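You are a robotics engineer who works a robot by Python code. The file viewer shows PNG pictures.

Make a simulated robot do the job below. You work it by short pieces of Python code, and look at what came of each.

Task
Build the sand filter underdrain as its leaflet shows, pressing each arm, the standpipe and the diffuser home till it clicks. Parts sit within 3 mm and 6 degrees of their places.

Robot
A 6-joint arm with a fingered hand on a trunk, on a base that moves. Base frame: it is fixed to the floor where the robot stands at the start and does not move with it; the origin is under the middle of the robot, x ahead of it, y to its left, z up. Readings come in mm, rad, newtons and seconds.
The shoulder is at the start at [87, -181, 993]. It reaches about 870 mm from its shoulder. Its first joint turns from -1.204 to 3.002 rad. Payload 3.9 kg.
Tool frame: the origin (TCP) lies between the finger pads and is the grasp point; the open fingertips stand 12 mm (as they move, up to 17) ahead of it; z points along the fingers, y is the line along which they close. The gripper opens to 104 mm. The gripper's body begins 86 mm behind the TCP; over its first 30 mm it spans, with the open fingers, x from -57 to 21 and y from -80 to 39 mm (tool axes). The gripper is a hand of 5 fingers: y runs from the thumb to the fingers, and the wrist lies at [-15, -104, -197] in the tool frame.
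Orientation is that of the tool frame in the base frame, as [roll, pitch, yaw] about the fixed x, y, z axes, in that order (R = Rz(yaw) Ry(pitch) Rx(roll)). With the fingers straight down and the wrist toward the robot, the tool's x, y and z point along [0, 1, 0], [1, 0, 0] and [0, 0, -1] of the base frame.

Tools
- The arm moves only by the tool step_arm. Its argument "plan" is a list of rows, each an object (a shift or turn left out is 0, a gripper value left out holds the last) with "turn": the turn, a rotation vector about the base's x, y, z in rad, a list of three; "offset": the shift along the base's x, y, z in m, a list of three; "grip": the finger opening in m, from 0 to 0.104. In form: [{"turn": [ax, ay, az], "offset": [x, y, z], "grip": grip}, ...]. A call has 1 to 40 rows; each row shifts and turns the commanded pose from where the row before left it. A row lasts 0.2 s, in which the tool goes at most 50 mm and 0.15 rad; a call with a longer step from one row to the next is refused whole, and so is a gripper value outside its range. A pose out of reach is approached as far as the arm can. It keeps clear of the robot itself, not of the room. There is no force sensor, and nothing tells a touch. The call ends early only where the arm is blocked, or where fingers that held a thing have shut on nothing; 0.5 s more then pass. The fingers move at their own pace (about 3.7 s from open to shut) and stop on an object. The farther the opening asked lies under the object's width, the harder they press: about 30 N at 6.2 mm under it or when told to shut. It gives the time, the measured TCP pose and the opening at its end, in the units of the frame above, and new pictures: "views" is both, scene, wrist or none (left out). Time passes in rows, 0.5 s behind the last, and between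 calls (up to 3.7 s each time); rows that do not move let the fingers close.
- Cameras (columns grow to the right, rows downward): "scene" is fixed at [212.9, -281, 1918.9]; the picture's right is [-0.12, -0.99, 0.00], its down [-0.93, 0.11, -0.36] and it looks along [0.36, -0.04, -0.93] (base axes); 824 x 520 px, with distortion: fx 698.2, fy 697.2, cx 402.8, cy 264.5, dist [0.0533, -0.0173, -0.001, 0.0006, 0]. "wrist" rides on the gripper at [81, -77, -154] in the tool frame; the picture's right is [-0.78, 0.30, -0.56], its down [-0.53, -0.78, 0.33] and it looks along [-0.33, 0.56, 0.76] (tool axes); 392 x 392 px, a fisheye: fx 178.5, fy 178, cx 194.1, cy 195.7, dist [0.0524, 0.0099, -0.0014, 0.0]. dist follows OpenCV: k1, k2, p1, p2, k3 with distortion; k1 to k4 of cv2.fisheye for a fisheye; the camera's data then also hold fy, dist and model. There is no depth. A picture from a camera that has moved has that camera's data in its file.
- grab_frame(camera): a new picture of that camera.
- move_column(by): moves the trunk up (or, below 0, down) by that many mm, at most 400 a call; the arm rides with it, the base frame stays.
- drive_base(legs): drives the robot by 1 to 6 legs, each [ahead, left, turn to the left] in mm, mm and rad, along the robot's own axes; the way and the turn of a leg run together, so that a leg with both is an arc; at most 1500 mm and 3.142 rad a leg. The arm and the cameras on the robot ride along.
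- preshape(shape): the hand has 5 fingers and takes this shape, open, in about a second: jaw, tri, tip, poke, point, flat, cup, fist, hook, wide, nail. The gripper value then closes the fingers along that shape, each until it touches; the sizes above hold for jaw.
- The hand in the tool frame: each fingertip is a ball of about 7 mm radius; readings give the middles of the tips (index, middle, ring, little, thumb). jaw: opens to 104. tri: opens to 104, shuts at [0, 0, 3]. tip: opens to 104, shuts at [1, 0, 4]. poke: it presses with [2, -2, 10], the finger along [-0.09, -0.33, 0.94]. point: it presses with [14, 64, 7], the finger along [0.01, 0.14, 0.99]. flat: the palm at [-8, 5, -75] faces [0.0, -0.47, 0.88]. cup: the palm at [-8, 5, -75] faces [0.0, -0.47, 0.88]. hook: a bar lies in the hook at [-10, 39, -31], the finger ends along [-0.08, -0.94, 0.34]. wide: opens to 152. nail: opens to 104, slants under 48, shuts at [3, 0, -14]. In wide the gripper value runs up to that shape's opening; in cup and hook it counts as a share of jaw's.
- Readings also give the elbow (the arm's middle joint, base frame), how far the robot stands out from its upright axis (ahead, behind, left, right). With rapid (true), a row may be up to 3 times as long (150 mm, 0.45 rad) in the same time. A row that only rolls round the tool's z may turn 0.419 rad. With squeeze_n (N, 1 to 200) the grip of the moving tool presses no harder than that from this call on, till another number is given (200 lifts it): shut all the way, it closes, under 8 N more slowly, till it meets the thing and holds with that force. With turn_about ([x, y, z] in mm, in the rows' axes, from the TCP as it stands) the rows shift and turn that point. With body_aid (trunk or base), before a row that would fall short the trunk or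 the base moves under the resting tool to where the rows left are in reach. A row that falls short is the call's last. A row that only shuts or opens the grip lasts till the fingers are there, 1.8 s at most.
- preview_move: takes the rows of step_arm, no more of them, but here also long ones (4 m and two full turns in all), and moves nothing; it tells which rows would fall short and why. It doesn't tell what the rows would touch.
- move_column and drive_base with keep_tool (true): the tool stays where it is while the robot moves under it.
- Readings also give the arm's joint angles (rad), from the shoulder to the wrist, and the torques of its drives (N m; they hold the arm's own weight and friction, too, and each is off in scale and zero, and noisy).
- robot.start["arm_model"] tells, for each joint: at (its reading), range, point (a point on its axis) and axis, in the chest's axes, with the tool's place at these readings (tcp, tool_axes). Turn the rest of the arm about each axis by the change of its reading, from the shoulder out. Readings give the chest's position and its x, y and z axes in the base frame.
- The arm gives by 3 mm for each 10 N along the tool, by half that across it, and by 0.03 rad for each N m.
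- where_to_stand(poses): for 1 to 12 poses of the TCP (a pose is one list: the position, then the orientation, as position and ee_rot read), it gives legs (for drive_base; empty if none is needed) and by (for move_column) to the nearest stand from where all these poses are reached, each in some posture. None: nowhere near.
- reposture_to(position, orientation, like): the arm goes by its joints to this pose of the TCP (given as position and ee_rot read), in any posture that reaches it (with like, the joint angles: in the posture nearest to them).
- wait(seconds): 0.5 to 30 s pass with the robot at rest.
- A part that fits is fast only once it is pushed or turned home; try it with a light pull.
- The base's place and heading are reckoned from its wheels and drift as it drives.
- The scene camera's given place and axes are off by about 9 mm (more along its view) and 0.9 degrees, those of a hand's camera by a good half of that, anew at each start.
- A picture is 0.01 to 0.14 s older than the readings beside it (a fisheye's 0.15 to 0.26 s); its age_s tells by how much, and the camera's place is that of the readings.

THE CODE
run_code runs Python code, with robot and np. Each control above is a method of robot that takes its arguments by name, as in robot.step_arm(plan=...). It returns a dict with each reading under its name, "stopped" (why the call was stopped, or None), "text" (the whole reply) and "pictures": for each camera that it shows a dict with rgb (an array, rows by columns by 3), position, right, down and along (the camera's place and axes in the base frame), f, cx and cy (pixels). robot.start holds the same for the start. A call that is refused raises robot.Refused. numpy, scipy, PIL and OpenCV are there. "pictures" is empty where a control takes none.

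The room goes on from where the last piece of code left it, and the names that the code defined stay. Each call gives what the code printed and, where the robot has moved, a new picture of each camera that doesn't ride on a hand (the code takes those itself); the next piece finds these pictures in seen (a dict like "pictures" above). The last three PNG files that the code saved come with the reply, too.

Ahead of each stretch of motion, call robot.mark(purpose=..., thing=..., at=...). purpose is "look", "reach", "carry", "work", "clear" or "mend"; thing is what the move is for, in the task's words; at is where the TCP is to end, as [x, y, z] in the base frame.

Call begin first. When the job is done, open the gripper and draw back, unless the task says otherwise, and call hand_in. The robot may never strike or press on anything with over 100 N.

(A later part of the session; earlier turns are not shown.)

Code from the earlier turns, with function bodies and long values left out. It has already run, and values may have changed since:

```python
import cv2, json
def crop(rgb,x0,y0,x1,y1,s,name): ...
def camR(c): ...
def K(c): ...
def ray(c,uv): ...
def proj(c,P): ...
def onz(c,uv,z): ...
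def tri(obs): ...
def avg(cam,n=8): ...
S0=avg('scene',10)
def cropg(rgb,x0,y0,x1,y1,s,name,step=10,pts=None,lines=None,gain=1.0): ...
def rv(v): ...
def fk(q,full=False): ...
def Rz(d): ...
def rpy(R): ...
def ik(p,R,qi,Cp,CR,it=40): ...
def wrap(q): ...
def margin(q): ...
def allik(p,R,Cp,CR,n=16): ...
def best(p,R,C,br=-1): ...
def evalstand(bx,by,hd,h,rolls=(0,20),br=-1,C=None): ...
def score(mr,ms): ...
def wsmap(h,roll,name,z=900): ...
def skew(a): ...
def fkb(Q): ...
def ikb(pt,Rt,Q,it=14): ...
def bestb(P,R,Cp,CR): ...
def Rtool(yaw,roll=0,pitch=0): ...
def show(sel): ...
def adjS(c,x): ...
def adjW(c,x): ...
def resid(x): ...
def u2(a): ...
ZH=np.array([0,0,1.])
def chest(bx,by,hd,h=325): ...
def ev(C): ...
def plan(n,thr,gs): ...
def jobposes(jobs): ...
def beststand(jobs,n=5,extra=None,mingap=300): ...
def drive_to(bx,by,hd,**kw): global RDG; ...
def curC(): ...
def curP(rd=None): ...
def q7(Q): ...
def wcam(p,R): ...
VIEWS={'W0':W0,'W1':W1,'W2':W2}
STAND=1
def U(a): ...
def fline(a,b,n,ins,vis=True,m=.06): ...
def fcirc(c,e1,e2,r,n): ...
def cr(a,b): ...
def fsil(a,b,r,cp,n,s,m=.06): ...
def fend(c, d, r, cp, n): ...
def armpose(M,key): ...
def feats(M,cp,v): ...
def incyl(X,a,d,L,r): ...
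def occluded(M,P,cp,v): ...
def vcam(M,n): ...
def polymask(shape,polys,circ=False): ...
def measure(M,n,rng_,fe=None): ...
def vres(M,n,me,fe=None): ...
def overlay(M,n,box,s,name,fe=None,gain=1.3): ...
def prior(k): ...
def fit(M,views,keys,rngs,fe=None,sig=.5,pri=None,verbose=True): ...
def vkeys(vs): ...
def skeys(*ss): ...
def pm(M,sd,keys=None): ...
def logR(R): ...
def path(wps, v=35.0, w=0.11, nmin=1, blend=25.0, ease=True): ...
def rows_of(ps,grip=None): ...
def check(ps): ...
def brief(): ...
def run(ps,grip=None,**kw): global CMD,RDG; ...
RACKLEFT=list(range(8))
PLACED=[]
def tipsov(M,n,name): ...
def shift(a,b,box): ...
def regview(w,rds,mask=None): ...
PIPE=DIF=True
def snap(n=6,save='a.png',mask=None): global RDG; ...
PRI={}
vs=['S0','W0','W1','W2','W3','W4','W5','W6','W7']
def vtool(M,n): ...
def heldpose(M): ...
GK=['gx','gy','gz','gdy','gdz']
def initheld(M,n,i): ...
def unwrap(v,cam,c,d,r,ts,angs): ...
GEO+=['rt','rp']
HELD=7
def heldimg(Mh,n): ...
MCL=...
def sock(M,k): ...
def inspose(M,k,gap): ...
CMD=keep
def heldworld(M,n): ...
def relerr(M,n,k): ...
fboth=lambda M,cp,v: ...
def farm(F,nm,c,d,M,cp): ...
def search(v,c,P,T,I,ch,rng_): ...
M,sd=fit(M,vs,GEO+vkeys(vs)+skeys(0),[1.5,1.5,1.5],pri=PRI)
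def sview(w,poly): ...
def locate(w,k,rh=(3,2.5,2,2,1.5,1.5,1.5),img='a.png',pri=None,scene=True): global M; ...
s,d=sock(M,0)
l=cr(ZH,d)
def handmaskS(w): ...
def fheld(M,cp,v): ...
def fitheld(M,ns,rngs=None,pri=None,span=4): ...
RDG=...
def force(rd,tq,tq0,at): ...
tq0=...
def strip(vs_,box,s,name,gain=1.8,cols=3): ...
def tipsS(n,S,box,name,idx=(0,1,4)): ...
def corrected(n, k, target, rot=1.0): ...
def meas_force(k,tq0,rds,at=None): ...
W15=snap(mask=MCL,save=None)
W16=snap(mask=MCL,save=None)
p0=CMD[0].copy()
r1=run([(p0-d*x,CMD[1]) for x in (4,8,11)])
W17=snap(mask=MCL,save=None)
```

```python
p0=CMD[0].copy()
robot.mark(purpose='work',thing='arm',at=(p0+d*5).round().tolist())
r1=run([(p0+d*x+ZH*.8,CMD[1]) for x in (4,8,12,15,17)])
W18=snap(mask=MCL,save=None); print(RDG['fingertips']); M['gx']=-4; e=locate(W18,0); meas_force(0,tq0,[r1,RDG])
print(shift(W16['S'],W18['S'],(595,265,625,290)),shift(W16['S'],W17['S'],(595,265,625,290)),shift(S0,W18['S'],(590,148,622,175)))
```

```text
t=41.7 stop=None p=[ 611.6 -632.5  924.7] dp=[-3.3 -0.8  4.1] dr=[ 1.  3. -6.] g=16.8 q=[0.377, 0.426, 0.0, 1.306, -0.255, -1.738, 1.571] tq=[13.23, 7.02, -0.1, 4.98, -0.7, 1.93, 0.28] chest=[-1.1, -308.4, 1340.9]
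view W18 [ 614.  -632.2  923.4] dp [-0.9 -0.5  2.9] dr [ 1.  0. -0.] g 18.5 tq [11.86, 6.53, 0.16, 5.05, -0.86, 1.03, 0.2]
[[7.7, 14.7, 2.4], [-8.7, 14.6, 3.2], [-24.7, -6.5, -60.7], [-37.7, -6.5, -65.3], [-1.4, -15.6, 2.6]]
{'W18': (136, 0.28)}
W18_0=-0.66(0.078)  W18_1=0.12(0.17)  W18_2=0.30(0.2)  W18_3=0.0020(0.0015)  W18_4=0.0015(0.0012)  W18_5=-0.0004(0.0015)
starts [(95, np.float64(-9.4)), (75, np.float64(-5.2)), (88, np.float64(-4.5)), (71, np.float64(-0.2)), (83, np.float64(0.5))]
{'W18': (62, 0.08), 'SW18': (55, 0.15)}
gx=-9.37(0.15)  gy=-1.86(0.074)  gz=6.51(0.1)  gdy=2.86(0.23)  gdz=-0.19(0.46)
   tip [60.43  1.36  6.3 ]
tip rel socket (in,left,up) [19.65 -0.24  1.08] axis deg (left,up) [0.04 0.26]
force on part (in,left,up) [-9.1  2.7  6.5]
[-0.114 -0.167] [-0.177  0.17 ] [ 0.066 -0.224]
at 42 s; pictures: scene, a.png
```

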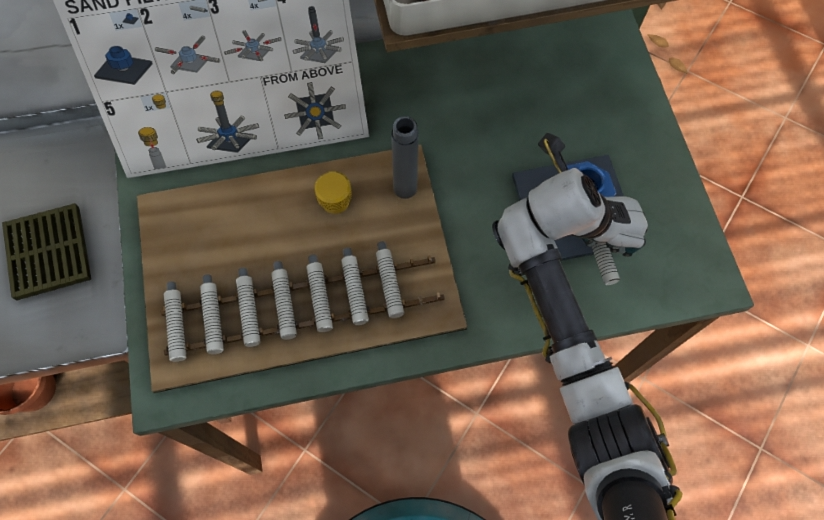

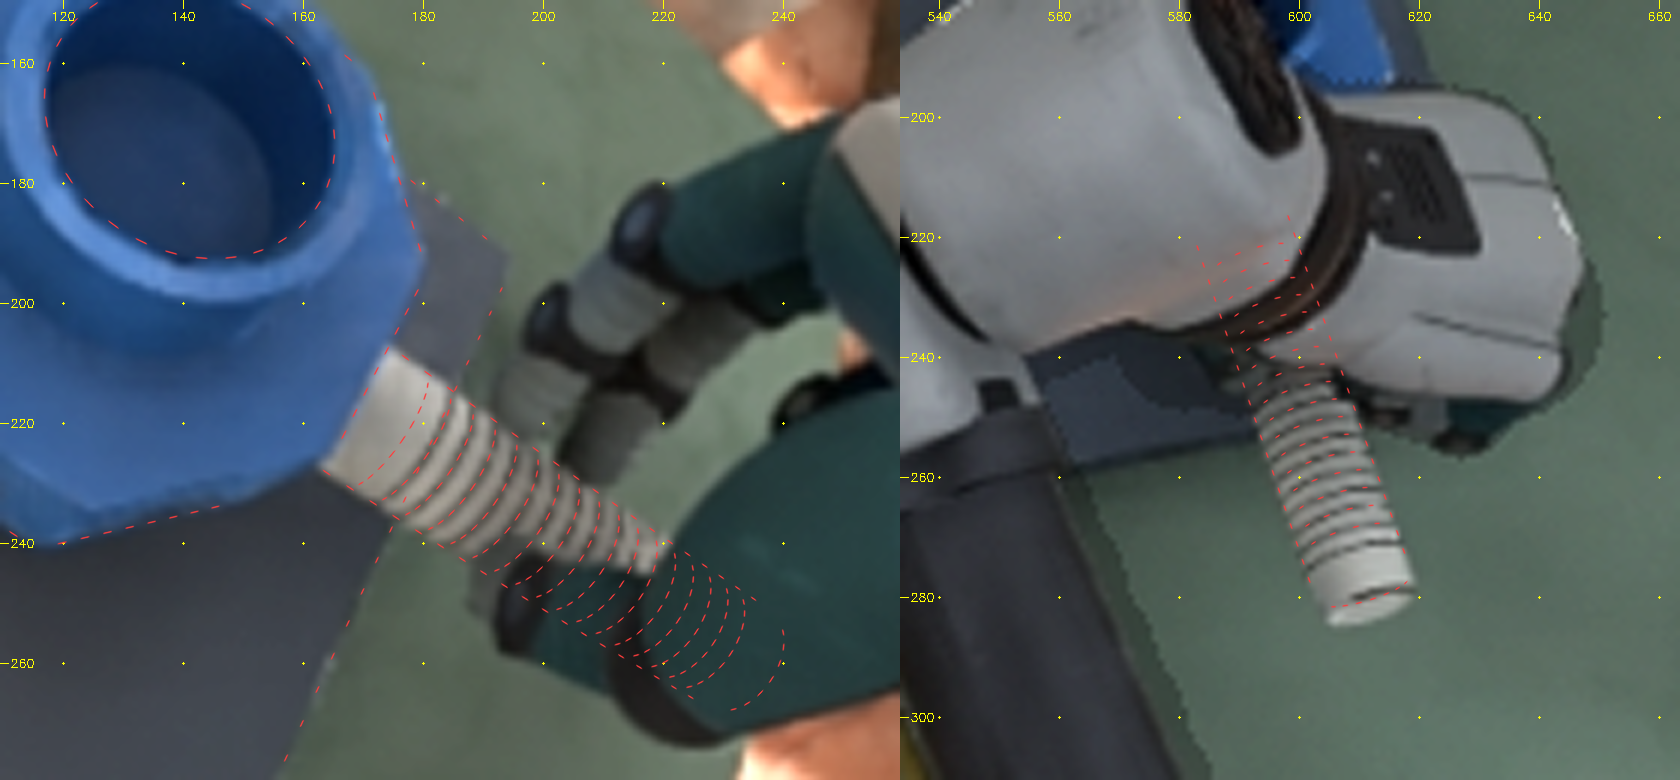

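```python
def ringscore(Mh,n):
    v=VIEWS[n]; p,R=vtool(Mh,v.get('wv',n)); c,dd=heldpose(Mh); ts=np.arange(-50,50,.25); cam=vcam(Mh,n)
    im,uv=unwrap(v,cam,p+R@c,R@dd,12,ts,np.radians(np.linspace(-40,40,15))); Hh,Ww=v['mask'].shape
    ok=v['mask'][np.clip(uv[...,1].round().astype(int),0,Hh-1),np.clip(uv[...,0].round().astype(int),0,Ww-1)].mean(0)>.9; pr=im.mean(0); sc=0
    f=lambda t:np.interp(t,ts,pr)
    for j in(-9,9):
        t=Mh['rt']+Mh['rp']*j
        if np.interp(t,ts,ok*1.)>.9:
            con=lambda t:1-2*f(t)/(f(t-2.3)+f(t+2.3)); t8=Mh['rt']+Mh['rp']*8*np.sign(j)
            sc+=30*np.clip((con(t8)-abs(con(t)))/.15,-1,1)
    return sc
def fitheld(M,ns,rngs=None,pri=None,span=6):
    keep={n:(VIEWS[n].get('occ',[]),VIEWS[n]['arms']) for n in ns}
    for n in ns: VIEWS[n]['occ']=[]; VIEWS[n]['arms']=[a for a in VIEWS[n]['arms'] if a!=('r',HELD)]
    out=[]
    for dx in np.arange(-span,span+.1,2):
        Mh=dict(M); Mh['gx']+=dx
        p1={'gx':(Mh['gx'],.2),'gy':(M['gy'],3),'gz':(M['gz'],.1),'gdy':(M['gdy'],3),'gdz':(M['gdz'],.1)}
        Mh,_=fit(Mh,ns,GK,[5,3,2.5],fe=fheld,sig=.5,pri=p1,verbose=False)
        p2={'gx':(Mh['gx'],3),'gy':(M['gy'],3),'gz':(M['gz'],1.5),'gdy':(M['gdy'],3),'gdz':(M['gdz'],2)}; p2.update(pri or {})
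        Mh,sd=fit(Mh,ns,GK,[2,2,2,1.5,1.5,1.5],fe=fheld,sig=.25,pri=p2,verbose=False)
        sc=0
        for n in ns:
            me=measure(Mh,n,1.5,fheld); r=vres(Mh,n,me,fheld)
            if len(r): sc+=(np.exp(-(r/.3)**2)*np.concatenate([np.full(len(me[k][1]),3 if '_e' in k else 1) for k in me])).sum()+ringscore(Mh,n)
        out.append((sc,Mh,p2))
    print('starts',[(round(s),round(float(m['gx']),1)) for s,m,_ in out]); _,Mh,p2=max(out,key=lambda a:a[0])
    Mh,sd=fit(Mh,ns,GK,[1.5],fe=fheld,sig=.25,pri=p2); pm(Mh,sd)
    for n in ns: VIEWS[n]['occ'],VIEWS[n]['arms']=keep[n]
    c,d=heldpose(Mh); print('   tip',(c+d*(M['al']/2+M['sl'])).round(2)); return Mh
p0=CMD[0].copy()
robot.mark(purpose='work',thing='arm',at=(p0-d*9).round().tolist())
r1=run([(p0-d*x,CMD[1]) for x in (4,7,9)])
W19=snap(mask=MCL,save=None); print(RDG['fingertips']); M['gx']=-11; e=locate(W19,0); meas_force(0,tq0,[r1]); meas_force(0,tq0,[RDG])
print(shift(W16['S'],W19['S'],(595,265,625,290)))
```

```text
t=43.4 stop=None p=[ 608.2 -632.2  924.4] dp=[2.3 0.4 3.8] dr=[ 5. -5.  1.] g=16.3 q=[0.347, 0.433, 0.0, 1.351, -0.244, -1.747, 1.58] tq=[9.13, 7.48, 0.07, 3.84, -0.76, -0.74, -0.14] chest=[2.0, -308.5, 1341.5]
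view W19 [ 608.9 -632.1  924.5] dp [2.9 0.4 3.9] dr [ 3. -6. -0.] g 15.9 tq [9.12, 6.97, 0.17, 3.47, -0.94, -0.68, -0.12]
[[7.7, 14.7, 2.4], [-7.9, 15.6, 3.7], [-25.8, -5.9, -60.7], [-36.2, -7.1, -64.4], [3.7, -15.1, 3.5]]
{'W19': (134, 0.33)}
W19_0=-0.87(0.086)  W19_1=0.33(0.18)  W19_2=0.35(0.2)  W19_3=0.0016(0.0015)  W19_4=0.0011(0.0013)  W19_5=-0.0010(0.0015)
starts [(54, -19.0), (58, -14.1), (58, -14.1), (178, -9.2), (178, -9.2), (178, -9.2), (88, -4.1)]
{'W19': (75, 0.09), 'SW19': (60, 0.14)}
gx=-9.23(0.12)  gy=-1.05(0.071)  gz=7.62(0.098)  gdy=2.91(0.19)  gdz=0.38(0.36)
   tip [60.57  2.23  8.05]
tip rel socket (in,left,up) [14.57 -0.35  0.79] axis deg (left,up) [-0.05  0.11]
force on part (in,left,up) [1.1 2.2 5.4]
force on part (in,left,up) [0.9 2.7 5.4]
[-0.207 -0.119]
at 44 s; pictures: scene, a.png
```

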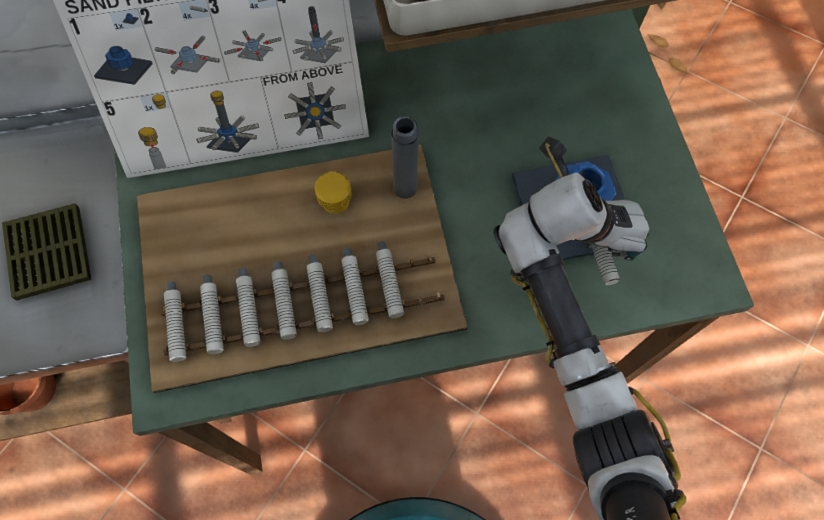

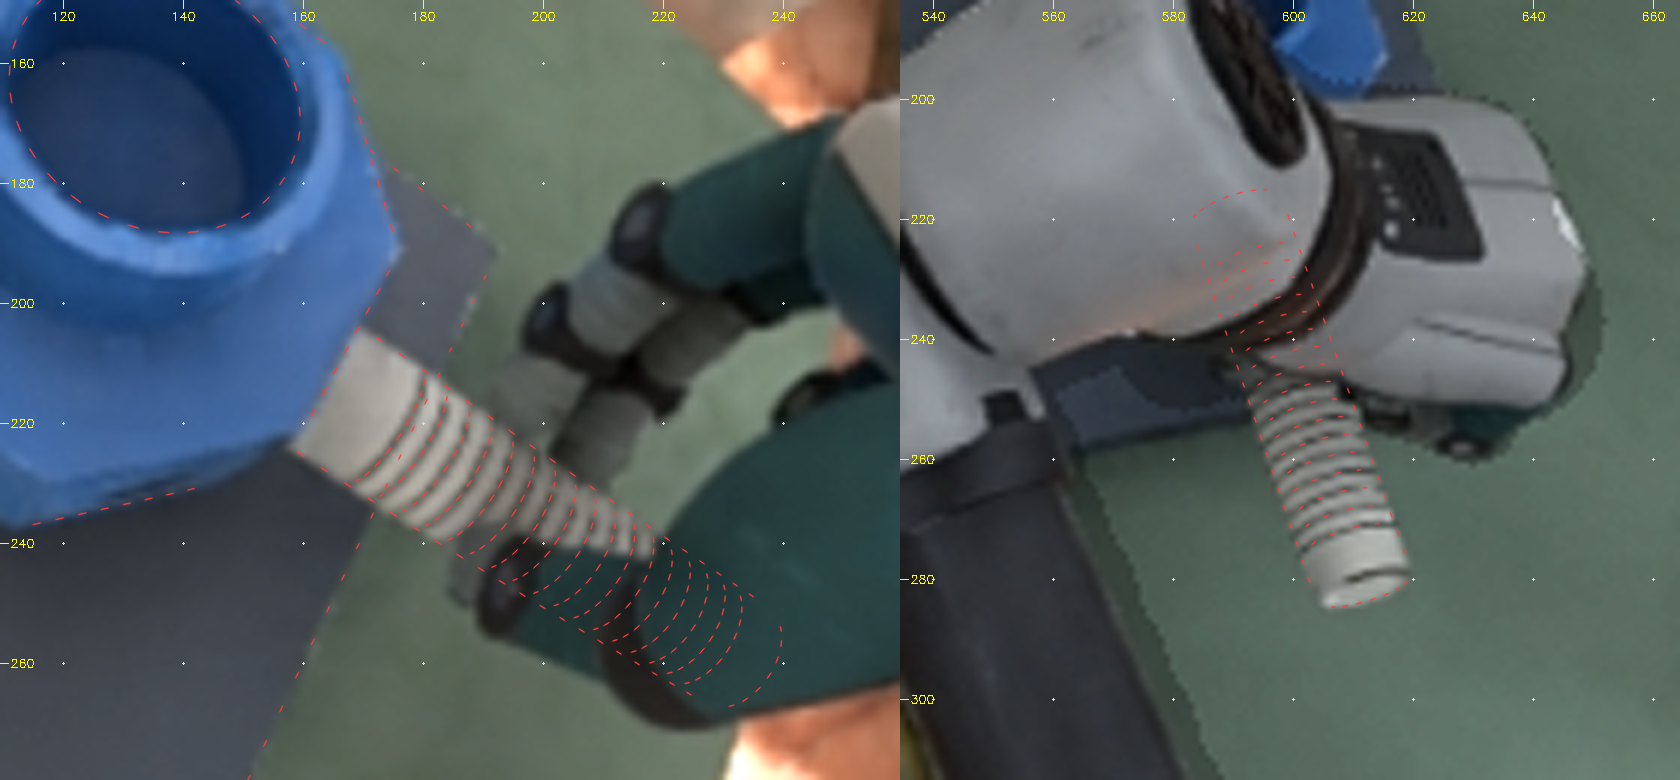

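```python
def chain(*segs):
    global CMD
    keep=CMD; ps=[]
    for wps,kw in segs:
        q=path(wps,**kw); ps+=q; CMD=list(q[-1])
    CMD=keep; return ps
def tomodel(p,R,inv=False):
    Q=rv([0,0,M.get(f'st{STAND}_2',0)]); o=np.array([650,-450,0.]); t=np.array([M.get(f'st{STAND}_0',0),M.get(f'st{STAND}_1',0),0])
    return (o+Q.T@(p-o-t),Q.T@R) if inv else (o+Q@(p-o)+t,Q@R)
def torobot(p,R): return tomodel(np.array(p,float),R,True)
def pickpose(i,gs,along=0,gz=-1.8):
    c,dd=armpose(M,('r',i)); R=Rtool(M[f'a{i}']-90*gs); return torobot(c+dd*along+ZH*gz,R)
PLACED.append(0)
pg,Rg=pickpose(6,1,along=4)
robot.mark(purpose='clear',thing='arm',at=(CMD[0]+ZH*30).round().tolist())
run([tuple(CMD)],grip=39)
up=CMD[0]+ZH*30
ps=chain(([(up-ZH*4,CMD[1])],dict(v=14,ease=False)),([(up+[0,30,4],CMD[1]),(pg+[0,-20,42],Rg),(pg+ZH*30,Rg)],dict(v=45,blend=15)),([(pg,Rg)],dict(v=12,ease=False)))
print(np.array([a for a,b in ps]).round()); t=check(ps)
if 'every row' in t['text']:
    robot.mark(purpose='reach',thing='arm',at=pg.round().tolist())
    run(ps); W20=snap(); print(RDG['fingertips'])
    cropg(W20['S']['rgb'],545,170,645,295,9,'b.png',gain=1.4)
```

```text
t=45.4 stop=None p=[ 605.9 -633.4  921.1] dp=[-0.  -0.8  0.5] dr=[ 2. -1. -1.] g=40.7 q=[0.344, 0.431, 0.0, 1.349, -0.246, -1.749, 1.581] tq=[12.62, 7.45, -0.07, 6.26, -1.25, 0.1, -0.01] chest=[3.4, -309.2, 1341.2]
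[[ 606. -633.  934.]
 [ 606. -633.  947.]
 [ 606. -612.  952.]
 [ 605. -570.  952.]
 [ 603. -528.  948.]
 [ 601. -486.  943.]
 [ 600. -444.  939.]
 [ 598. -402.  935.]
 [ 596. -360.  931.]
 [ 595. -319.  925.]
 [ 595. -301.  916.]
 [ 595. -301.  906.]
 [ 595. -301.  896.]
 [ 595. -301.  886.]]
margins [0.24 0.2  0.17 0.14 0.13 0.13 0.14 0.15 0.16 0.17 0.15 0.15 0.16 0.16]
every row is in reach
fingertips at the last pose, as now bent (base frame): [[606.0, -327.0, 882.0], [589.0, -328.0, 882.0], [569.0, -296.0, 942.0], [557.0, -296.0, 948.0], [592.0, -273.0, 883.0]]
t=48.7 stop=None p=[ 594.8 -298.1  885.5] dp=[ 0.2  2.5 -0.2] dr=[3. 2. 1.] g=40.7 q=[0.686, -0.243, 0.0, 0.764, -0.773, -1.737, 1.983] tq=[16.16, -2.94, 0.01, 6.36, -1.26, -0.27, -0.04] chest=[2.6, -306.3, 1342.1]
view W20 [ 595.  -299.2  885.2] dp [ 0.4  1.4 -0.5] dr [3. 3. 1.] g 40.7 tq [17.08, -3.63, 0.08, 6.03, -1.23, -0.25, 0.02]
[[9.0, 27.2, 3.9], [-8.1, 27.3, 4.0], [-25.5, -7.9, -54.8], [-37.5, -7.8, -61.4], [0.0, -28.1, 3.2]]
at 49 s; pictures: scene, a.png, b.png
```

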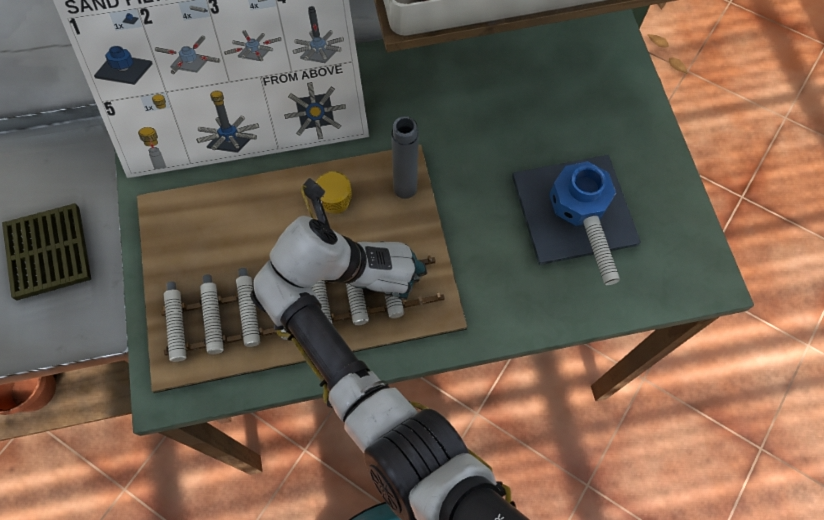

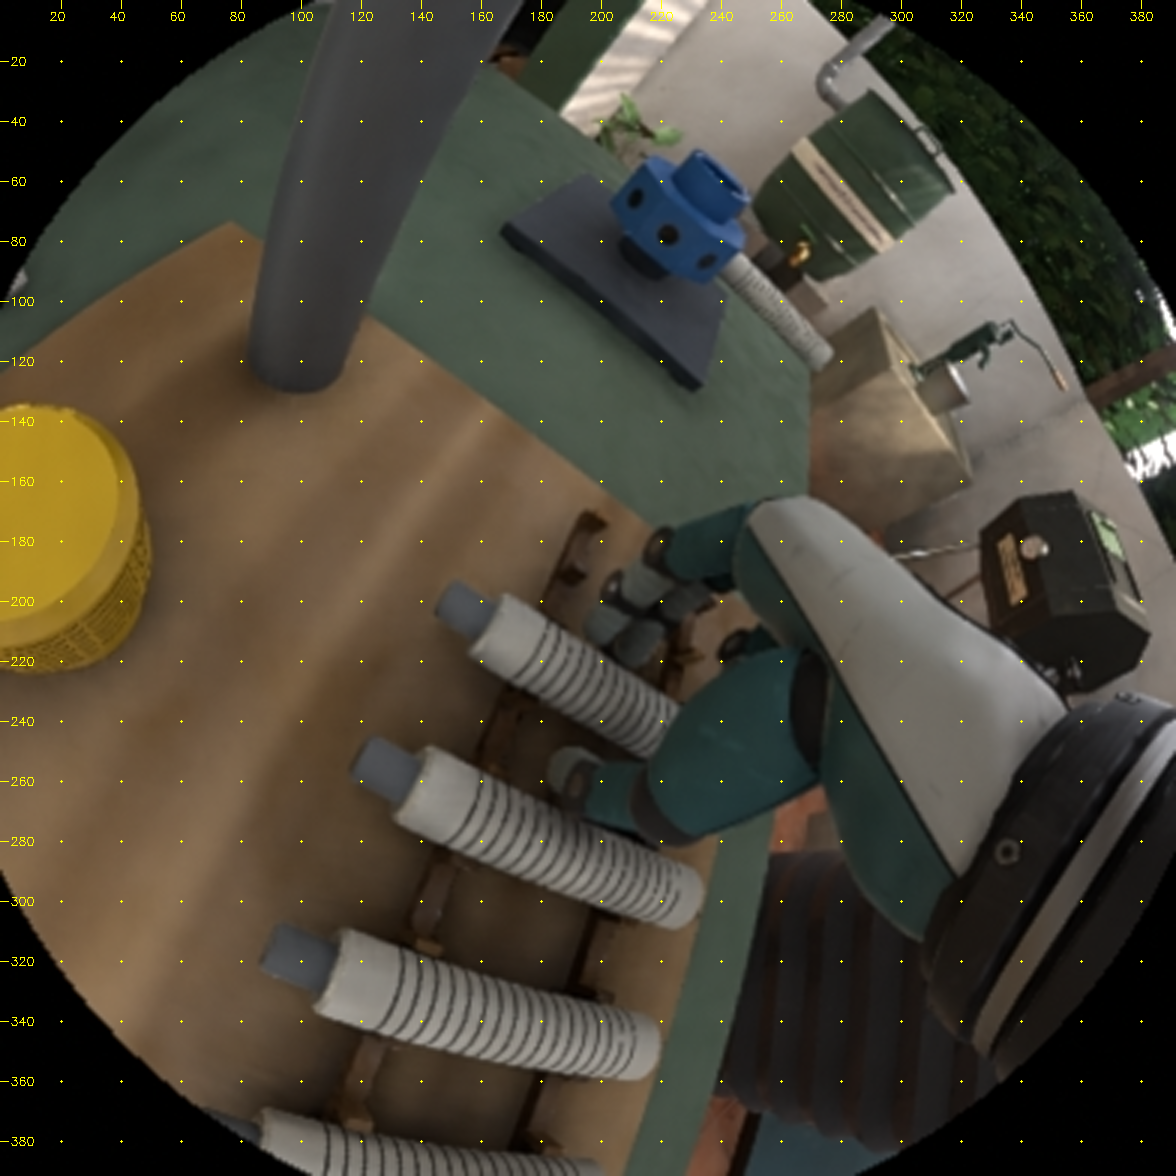

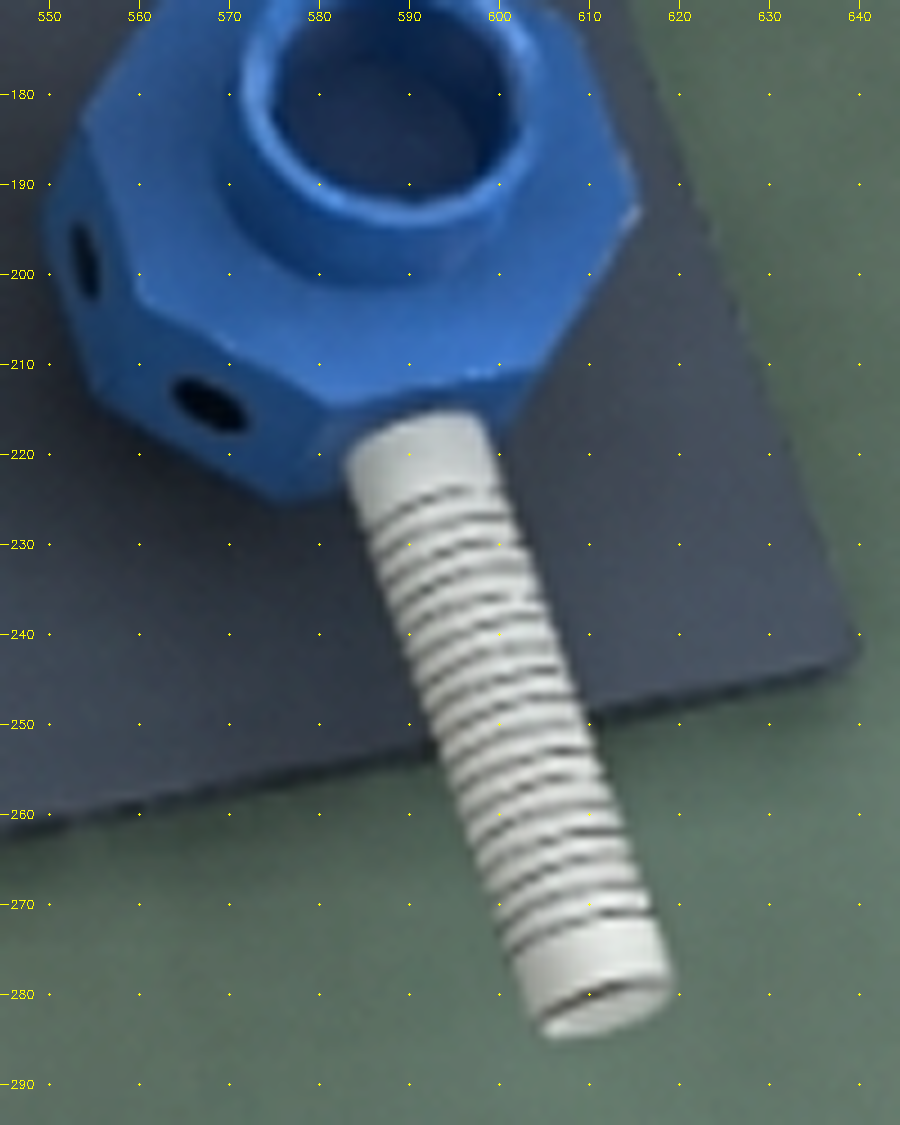

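```python
def armpose(M,key):
    if key[0]=='r': i=key[1]; return np.array([M[f'x{i}'],M[f'y{i}'],M['az']]),u2(M[f'a{i}'])
    k=key[1]; d=u2(M['ha']+45*k); l=np.array([-d[1],d[0],0]); g=lambda s:M.get(f'k{k}{s}',0.)
    d2=d+l*g('y')/62+ZH*g('p')/62; d2/=np.linalg.norm(d2)
    return np.array([M['hx'],M['hy'],M['zs']+g('z')])-d*(M['ap']+g('d'))+l*g('l')-d2*M['al']/2,d2
def addS(w):
    sn=sview(w,[(0,0),(1,1),(0,1)]); VIEWS[sn]['mask']=cv2.erode(handmaskS(w),np.ones((9,9),np.uint8)); return sn
M,sd=fit(M,['W20'],vkeys(['W20']),[4,3,2,1.5]); pm(M,sd)
sn=addS(W20); M['k0d']=1.2; M['k0l']=-.5
for w in (W16,W17,W19): w['arms']=w['arms']+[('s',0)]; w['occ']=[]
for n in('W8','W9','W16','W17','W19'): VIEWS[n]['wt']=.5
vs+=['W16','W17','W19','W20',sn]
KK=['k0d','k0l','k0z']
M,sd=fit(M,vs,GEO+KK+vkeys(vs)+skeys(0),[2,1.5,1.5,1.5],pri=PRI); pm(M,sd,GEO[:23]+KK+['rt','rp']+['W'+i for i in '012345']+vkeys(['W20']))
HELD=6; initheld(M,'W20',6)
overlay(M,sn,(545,150,645,295),8,'b.png'); overlay(M,'W20',(190,40,290,130),10,'a.png')
```

```text
{'W20': (820, 0.14)}
W20_0=0.57(0.042)  W20_1=-0.15(0.035)  W20_2=-0.07(0.063)  W20_3=0.0018(0.00038)  W20_4=-0.0006(0.00066)  W20_5=-0.0002(0.00028)
{'S0': (1475, 0.14), 'W0': (700, 0.19), 'W1': (788, 0.25), 'W2': (866, 0.29), 'W3': (545, 0.09), 'W4': (977, 0.11), 'W5': (990, 0.09), 'W6': (806, 0.12), 'W7': (724, 0.11), 'W8': (153, 0.28), 'W9': (140, 0.23), 'W16': (215, 0.24), 'W17': (219, 0.16), 'W19': (210, 0.24), 'W20': (819, 0.13), 'SW20': (934, 0.15)}
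bx=655.16(0.86)  by=-154.31(0.79)  ba=5.74(0.063)  bl=169.38(0.19)  bw=244.54(0.26)  bz=866.22(2.8)  hx=698.57(0.74)  hy=-621.73(0.64)  pa=5.74(0.084)  pw=84.48(0.1)  pz=869.85(2.8)  ha=5.73(0.11)  ap=44.85(0.082)  zt=936.65(2.8)  zb=897.09(2.8)  zs=916.44(2.8)  rh=6.78(0.062)  zn=960.70(2.8)  ri=20.03(0.065)  ar=12.01(0.043)  al=108.47(0.17)  sr=6.98(0.042)  sl=15.71(0.13)  k0d=1.12(0.13)  k0l=-0.27(0.19)  k0z=0.86(0.21)  rt=-1.41(0.057)  rp=4.9869(0.0059)  W0=-4.88(1.7)  W1=-2.72(1.1)  W2=-2.36(2.1)  W3=0.0109(0.00092)  W4=-0.0001(0.00082)  W5=-0.0109(0.001)  W20_0=0.33(0.26)  W20_1=-0.13(0.24)  W20_2=-0.18(0.2)  W20_3=0.0011(0.00081)  W20_4=-0.0006(0.00088)  W20_5=0.0001(0.00076)
rack pose in hand [np.float64(-5.34), np.float64(0.99), np.float64(-2.38), np.float64(-0.08), np.float64(-0.1)]
at 49 s; pictures: b.png, a.png
```

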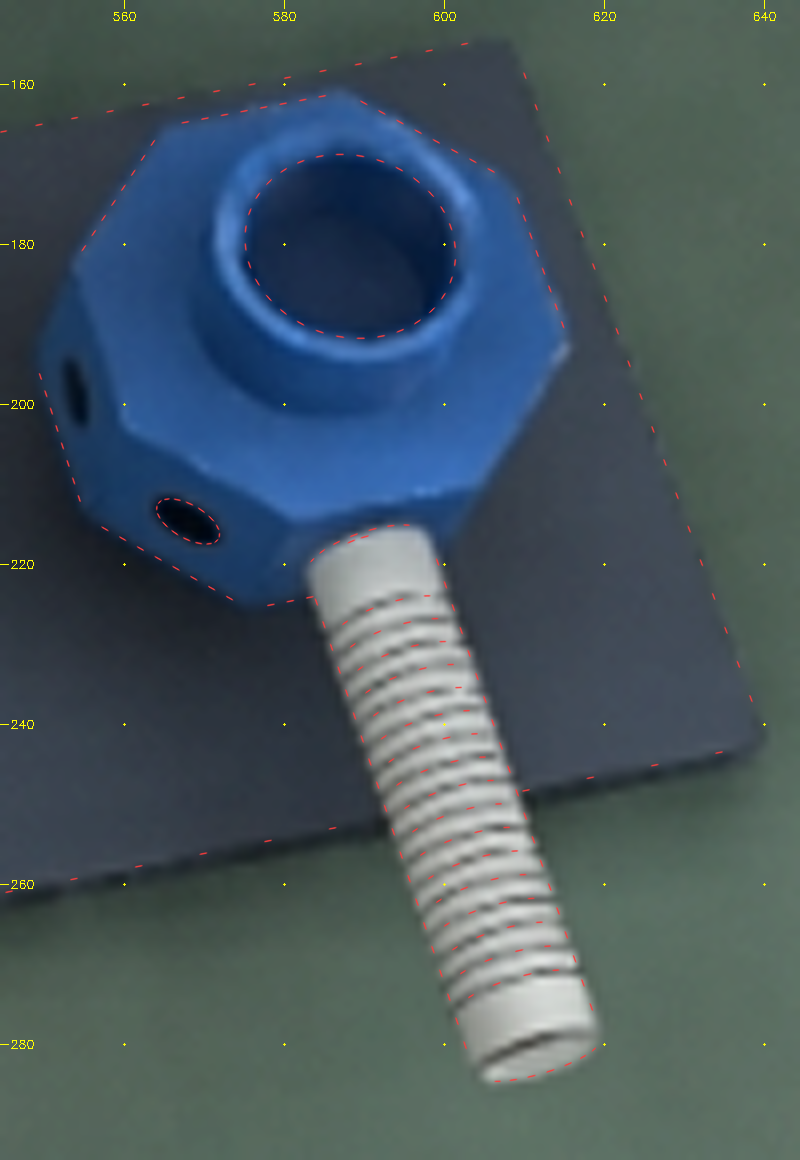

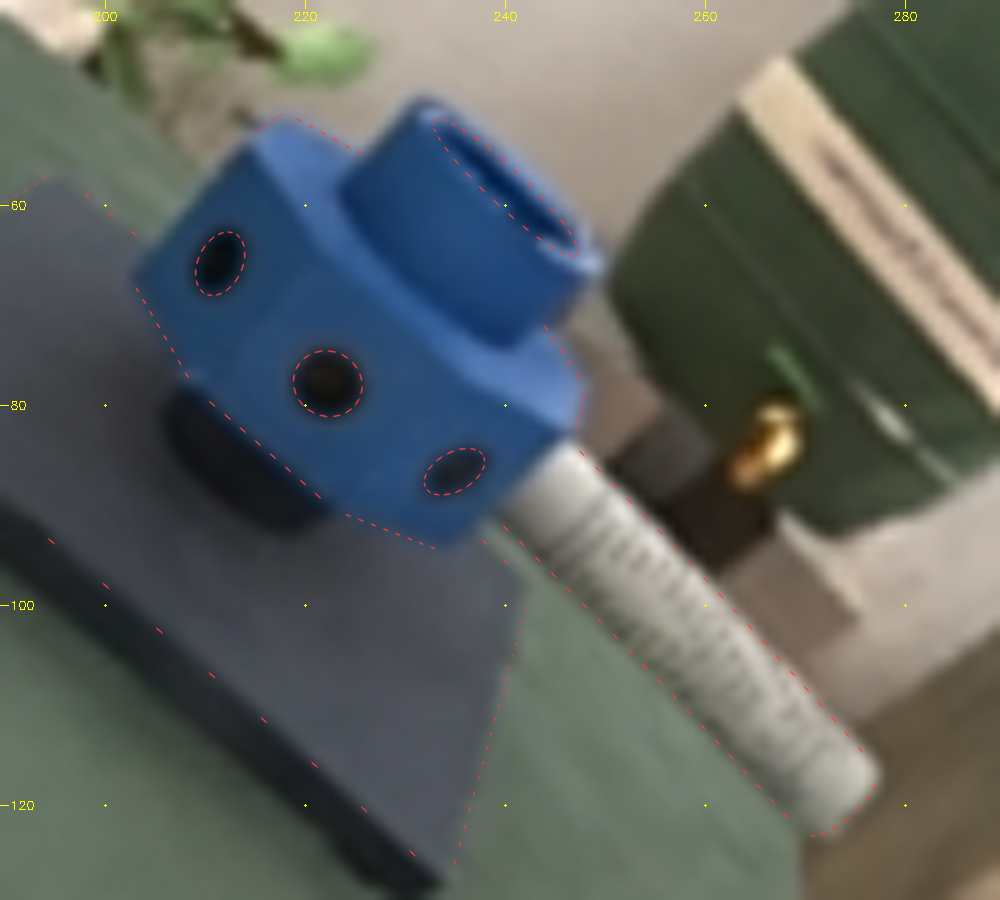

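```python
def sock(M,k):
    d=u2(M['ha']+45*k); return np.array([M['hx'],M['hy'],M['zs']+.75])-d*M['ap'],d
robot.mark(purpose='reach',thing='arm',at=CMD[0].round().tolist())
p1=CMD[0]+CMD[1][:,1]*1.3+ZH*.4
run([(p1,CMD[1]),(p1,CMD[1])],grip=[36,0],squeeze_n=20); RACKLEFT.remove(6)
W21=snap(mask=MCL,save=None); W21['onrack']=True; print(RDG['fingertips']); M['gy']=-.3; M['gz']=-2
locate(W21,None)
```

```text
t=51.1 stop=None p=[ 594.9 -300.6  884.4] dp=[ 0.2  1.3 -1.7] dr=[2. 2. 1.] g=18.8 q=[0.681, -0.241, 0.0, 0.773, -0.775, -1.738, 1.979] tq=[17.02, -4.33, 0.15, 6.35, -1.08, -0.1, -0.02] chest=[2.6, -306.7, 1342.0]
view W21 [ 595.4 -301.1  884.8] dp [ 0.7  0.8 -1.3] dr [3. 2. 1.] g 18.8 tq [17.07, -4.5, -0.05, 6.17, -1.02, -0.07, 0.02]
[[8.8, 15.8, 4.5], [-9.0, 17.2, 3.3], [-24.0, -6.1, -64.2], [-35.6, -6.3, -70.4], [0.1, -15.8, 3.3]]
{'W21': (746, 0.13)}
W21_0=0.12(0.047)  W21_1=0.18(0.037)  W21_2=0.42(0.065)  W21_3=0.0008(0.00037)  W21_4=-0.0002(0.00067)  W21_5=-0.0004(0.00027)
starts [(51, -10.1), (51, -10.0), (150, -5.8), (150, -5.8), (150, -5.8), (94, -0.2), (94, -0.2)]
{'W21': (71, 0.14), 'SW21': (30, 0.11)}
gx=-5.82(0.13)  gy=-0.45(0.091)  gz=-2.47(0.13)  gdy=0.05(0.15)  gdz=0.68(0.37)
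   tip [64.12 -0.4  -1.7 ]
at 52 s; pictures: scene, a.png
```

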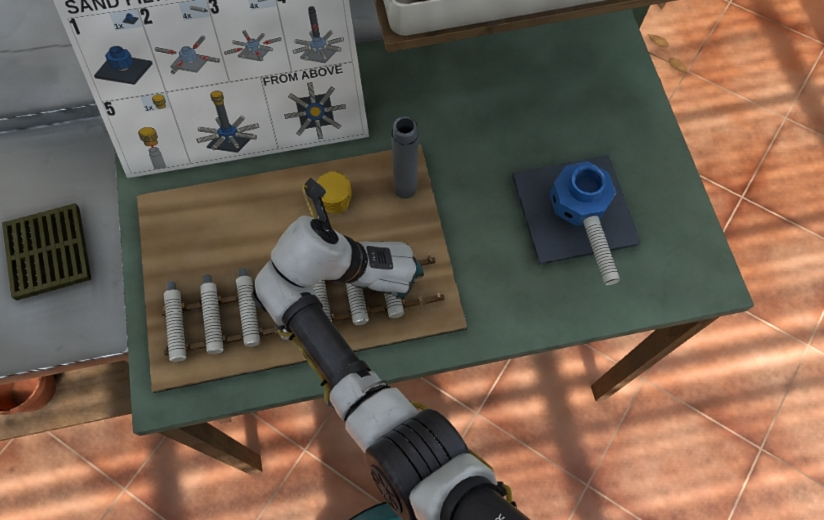

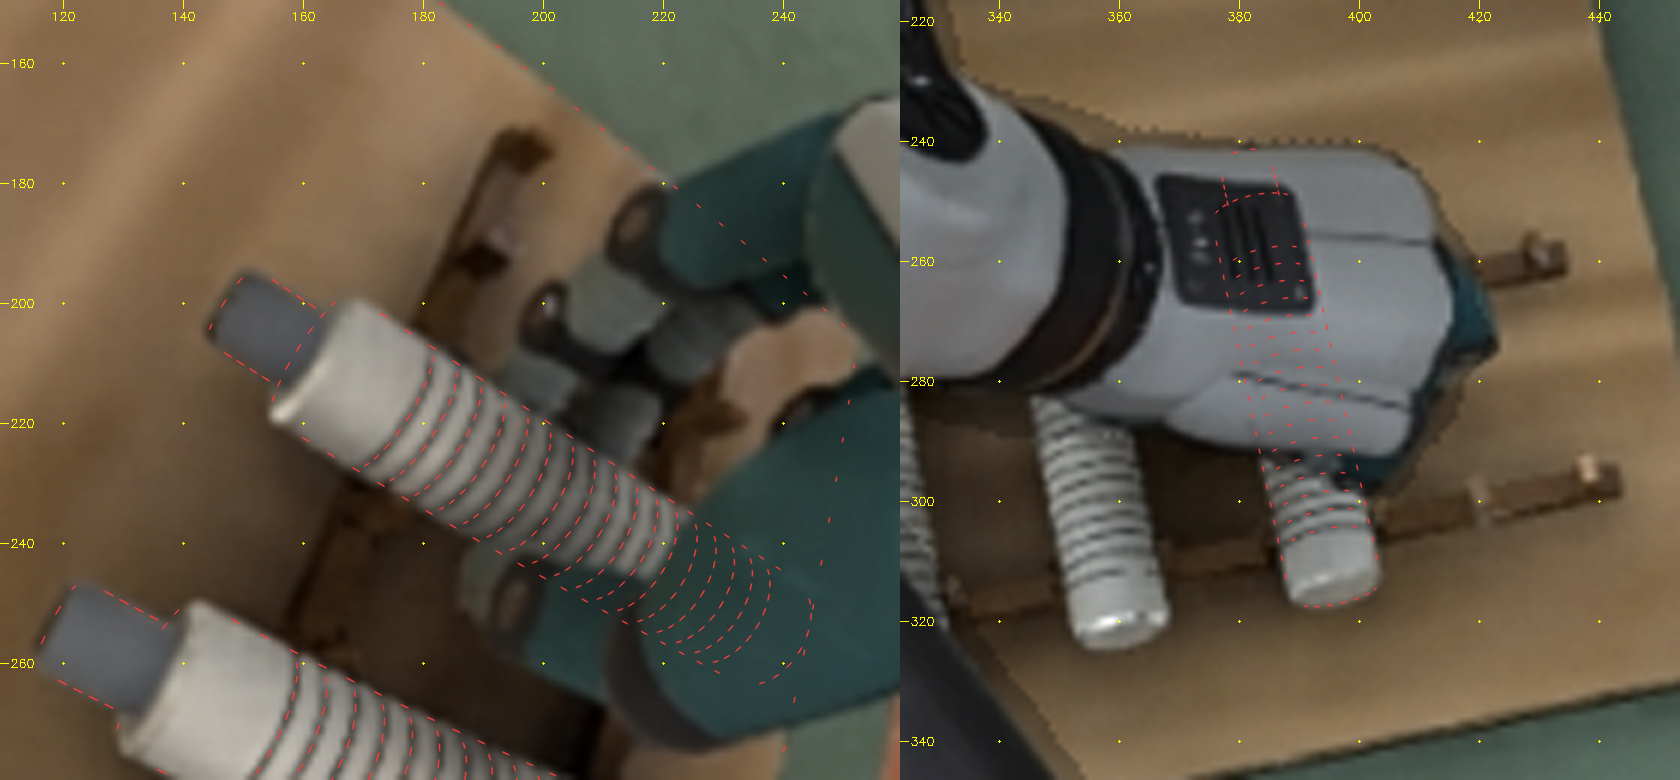

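```python
def sdcyl(X,a,d,L,r):
    Y=X-a; t=Y@d; q=np.stack([np.sqrt(np.maximum((Y*Y).sum(-1)-t*t,0))-r,np.abs(t-L/2)-L/2],-1)
    return np.minimum(q.max(-1),0)+np.linalg.norm(np.maximum(q,0),axis=-1)
def sdbox(X,c,ang,h):
    q=np.abs((X-c)@Rz(ang))-h; return np.minimum(q.max(-1),0)+np.linalg.norm(np.maximum(q,0),axis=-1)
EXTRA={}
def obstacles():
    h=np.array([M['hx'],M['hy'],0]); O={'hub':lambda X:sdcyl(X,h+897*ZH,ZH,40,46.5),'neck':lambda X:sdcyl(X,h+930*ZH,ZH,31,26),'table':lambda X:X[...,2]-870,
      'shelf':lambda X:sdbox(X,np.array([836,-329,1200.])+130*u2(5.7)+300*u2(-84.3),5.7,np.array([130,300,67])),
      'leaflet':lambda X:sdbox(X,np.array([857,-88,1000.])+60*u2(5.7),5.7,np.array([60,215,150]))}
    for key in [('r',i) for i in RACKLEFT]+[('s',k) for k in PLACED]:
        c,d=armpose(M,key); O[f'{key[0]}{key[1]}']=lambda X,c=c,d=d:sdcyl(X,c-d*55,d,110,12)
    if PIPE: O['pipe']=lambda X:sdcyl(X,np.array([M['sx'],M['sy'],866]),ZH,193,20)
    if DIF: O['dif']=lambda X:sdcyl(X,np.array([M['dx'],M['dy'],866]),ZH,54,30)
    O.update(EXTRA); return O
def handspheres(g):
    y=g/2+7; caps=[([8,y,4],[8,y+20,-35],9),([-10,y,4],[-10,y+20,-35],9),([8,y+20,-35],[8,30,-75],11),([-10,y+20,-35],[-10,30,-75],11),([0,-y,3],[0,-y-20,-30],10),([0,-y-20,-30],[3,-50,-100],18),
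      ([0,16,-85],[-5,-45,-130],25),([-33,14,-85],[-27,-45,-130],25),([-27,20,-45],[-27,-5,-55],11),([-44,15,-50],[-38,-5,-62],11),([-15,-55,-135],[-15,-104,-197],40),([-15,-104,-197],[-15,-137,-241],45),([81,-77,-160],[0,-77,-170],10),([81,-77,-158],[88,-82,-170],19)]
    X=[];r=[]
    for a,b,rr in caps: X+=list(np.linspace(a,b,6)); r+=[rr]*6
    return np.array(X),np.array(r)
def clearance(ps,g=24,held=True,hs=None,show=5):
    X,r=handspheres(g); tag=['hand']*len(r)
    if hs is not None: X=np.vstack([X,hs[0]]); r=np.r_[r,hs[1]]; tag+=['part']*len(hs[1])
    elif held:
        c,d=heldpose(M); ts=np.r_[np.linspace(-46,46,12),63]; X=np.vstack([X,c+ts[:,None]*d]); r=np.r_[r,[13]*12,8]; tag+=['part']*13
    tag=np.array(tag); seq=[tuple(CMD)]+list(ps); W=[]
    for (p,R),(q,S) in zip(seq[:-1],seq[1:]):
        for f in(.34,.67,1):
            a,A=tomodel(p+(q-p)*f,rv(logR(S@R.T)*f)@R); W.append(a+X@A.T)
    W=np.array(W); out=[]
    for k,f in obstacles().items():
        D=f(W)-r
        for t in set(tag):
            Dm=D[:,tag==t].min(1).reshape(-1,3).min(1); out.append((Dm.min(),k,t,Dm))
    out.sort(key=lambda a:a[0])
    for m,k,t,Dm in out[:show+3]:
        if m<40: print(f'  {t}-{k}: ',np.minimum(Dm,99).round().astype(int))
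def inspose(M,k,gap,R=None):
    s,d=sock(M,k); c,dh=heldpose(M)
    if R is None: R=Rtool(M['ha']+45*k-90*M['gs'])
    R=rv(cr(R@dh,d))@R
    return torobot(s-d*gap-R@(c+dh*(M['al']/2+M['sl'])),R)
p,R=inspose(M,2,5); s,d=sock(M,2); l=cr(ZH,d)
ps=chain(([(CMD[0]+[0,0,18],CMD[1])],dict(v=10,ease=False)),
 ([(CMD[0]+[0,-10,36],CMD[1]),([580,-540,962],Rtool(-55)),([605,-700,962],Rtool(-22)),(p-d*18+ZH*15+l*15,R),(p-d*8,R)],dict(v=45,w=.13,blend=20)),([(p,R)],dict(v=5,ease=False)))
print(np.array([a for a,b in ps]).round()); clearance(ps); t=check(ps)
```

```text
[[ 595. -302.  895.]
 [ 595. -302.  904.]
 [ 594. -315.  918.]
 [ 592. -355.  930.]
 [ 589. -397.  937.]
 [ 587. -439.  944.]
 [ 584. -481.  952.]
 [ 581. -523.  959.]
 [ 583. -561.  962.]
 [ 589. -595.  962.]
 [ 594. -630.  962.]
 [ 599. -664.  962.]
 [ 607. -696.  961.]
 [ 628. -713.  954.]
 [ 651. -727.  946.]
 [ 675. -741.  938.]
 [ 699. -750.  926.]
 [ 711. -743.  915.]
 [ 711. -739.  915.]
 [ 710. -735.  915.]]
  part-hub:  [99 99 99 99 99 99 99 90 66 47 34 29 28 20 12 11 13 10  6  2]
  hand-table:  [ 6 15 26 39 49 56 64 71 77 79 79 79 78 71 63 55 43 32 32 32]
  hand-r5:  [ 7 15 24 49 83 99 99 99 99 99 99 99 99 99 99 99 99 99 99 99]
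  part-table:  [ 8 17 28 41 51 58 66 73 79 81 81 81 80 73 65 57 46 34 34 34]
  hand-s0:  [99 99 99 99 99 99 99 75 44 23 20 20 31 52 67 82 96 95 91 88]
  part-s0:  [99 99 99 99 99 99 99 72 40 23 22 22 22 27 30 37 50 59 58 55]
  part-neck:  [99 99 99 99 99 99 99 99 82 61 46 38 37 33 29 29 33 33 29 25]
  part-r5:  [32 34 41 65 99 99 99 99 99 99 99 99 99 99 99 99 99 99 99 99]
margins [0.16 0.16 0.17 0.2  0.22 0.23 0.24 0.26 0.31 0.41 0.56 0.48 0.32 0.36 0.42 0.49 0.48 0.28 0.33 0.36]
every row is in reach
fingertips at the last pose, as now bent (base frame): [[725.0, -724.0, 911.0], [728.0, -742.0, 912.0], [707.0, -760.0, 979.0], [708.0, -772.0, 985.0], [695.0, -737.0, 912.0]]
at 52 s; pictures: scene
```

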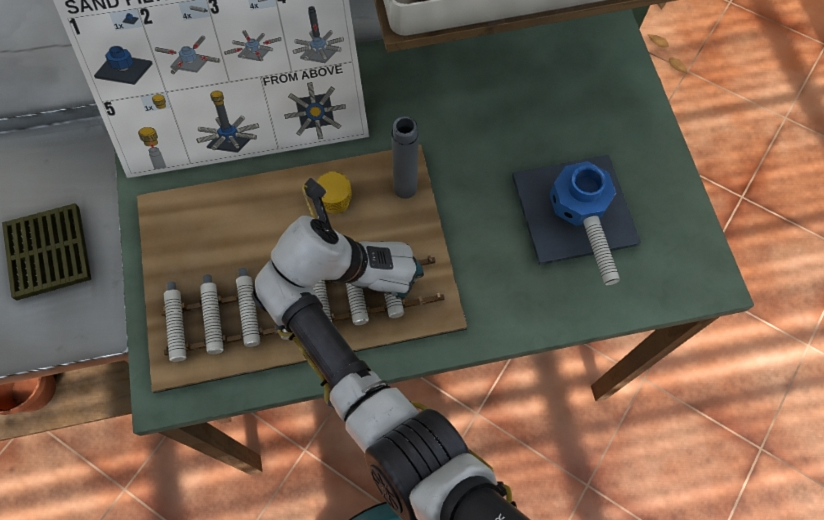

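```python
robot.mark(purpose='carry',thing='arm',at=p.round().tolist())
r1=run(ps); W22=snap(mask=MCL,save='b.png'); print(RDG['fingertips']); tq0=np.mean([r1['joint torques'],RDG['joint torques']],0); e=locate(W22,2)
```

```text
t=57.0 stop=None p=[ 709.6 -736.2  914. ] dp=[-0.8 -1.1 -0.8] dr=[-5.  1. -4.] g=17.5 q=[0.559, 0.792, 0.0, 0.808, 0.848, -0.92, -0.328] tq=[12.48, 12.9, -0.02, 6.26, -0.45, 0.82, 0.06] chest=[2.8, -311.4, 1340.3]
view W22 [ 709.8 -736.2  913.8] dp [-0.5 -1.2 -1. ] dr [-4.  0. -3.] g 17.5 tq [13.15, 12.84, 0.07, 5.85, -0.53, 0.77, -0.01]
[[7.9, 16.1, 3.8], [-9.4, 16.6, 3.8], [-25.3, -3.8, -65.6], [-36.5, -5.2, -70.4], [-0.5, -17.4, 2.4]]
{'W22': (283, 0.13)}
W22_0=2.33(0.1)  W22_1=1.06(0.066)  W22_2=0.31(0.18)  W22_3=0.0010(0.0011)  W22_4=-0.0004(0.0013)  W22_5=0.0027(0.0009)
starts [(49, -9.9), (54, -9.5), (55, -9.5), (121, -6.2), (125, -5.2), (62, -0.7), (62, -0.6)]
{'W22': (68, 0.07), 'SW22': (12, 0.34)}
gx=-5.24(0.3)  gy=-0.94(0.3)  gz=-2.82(0.4)  gdy=-0.19(0.35)  gdz=-0.43(0.46)
   tip [64.7  -1.15 -3.31]
tip rel socket (in,left,up) [-4.72 -1.04  0.79] axis deg (left,up) [0.19 0.87]
at 58 s; pictures: scene, b.png, a.png
```

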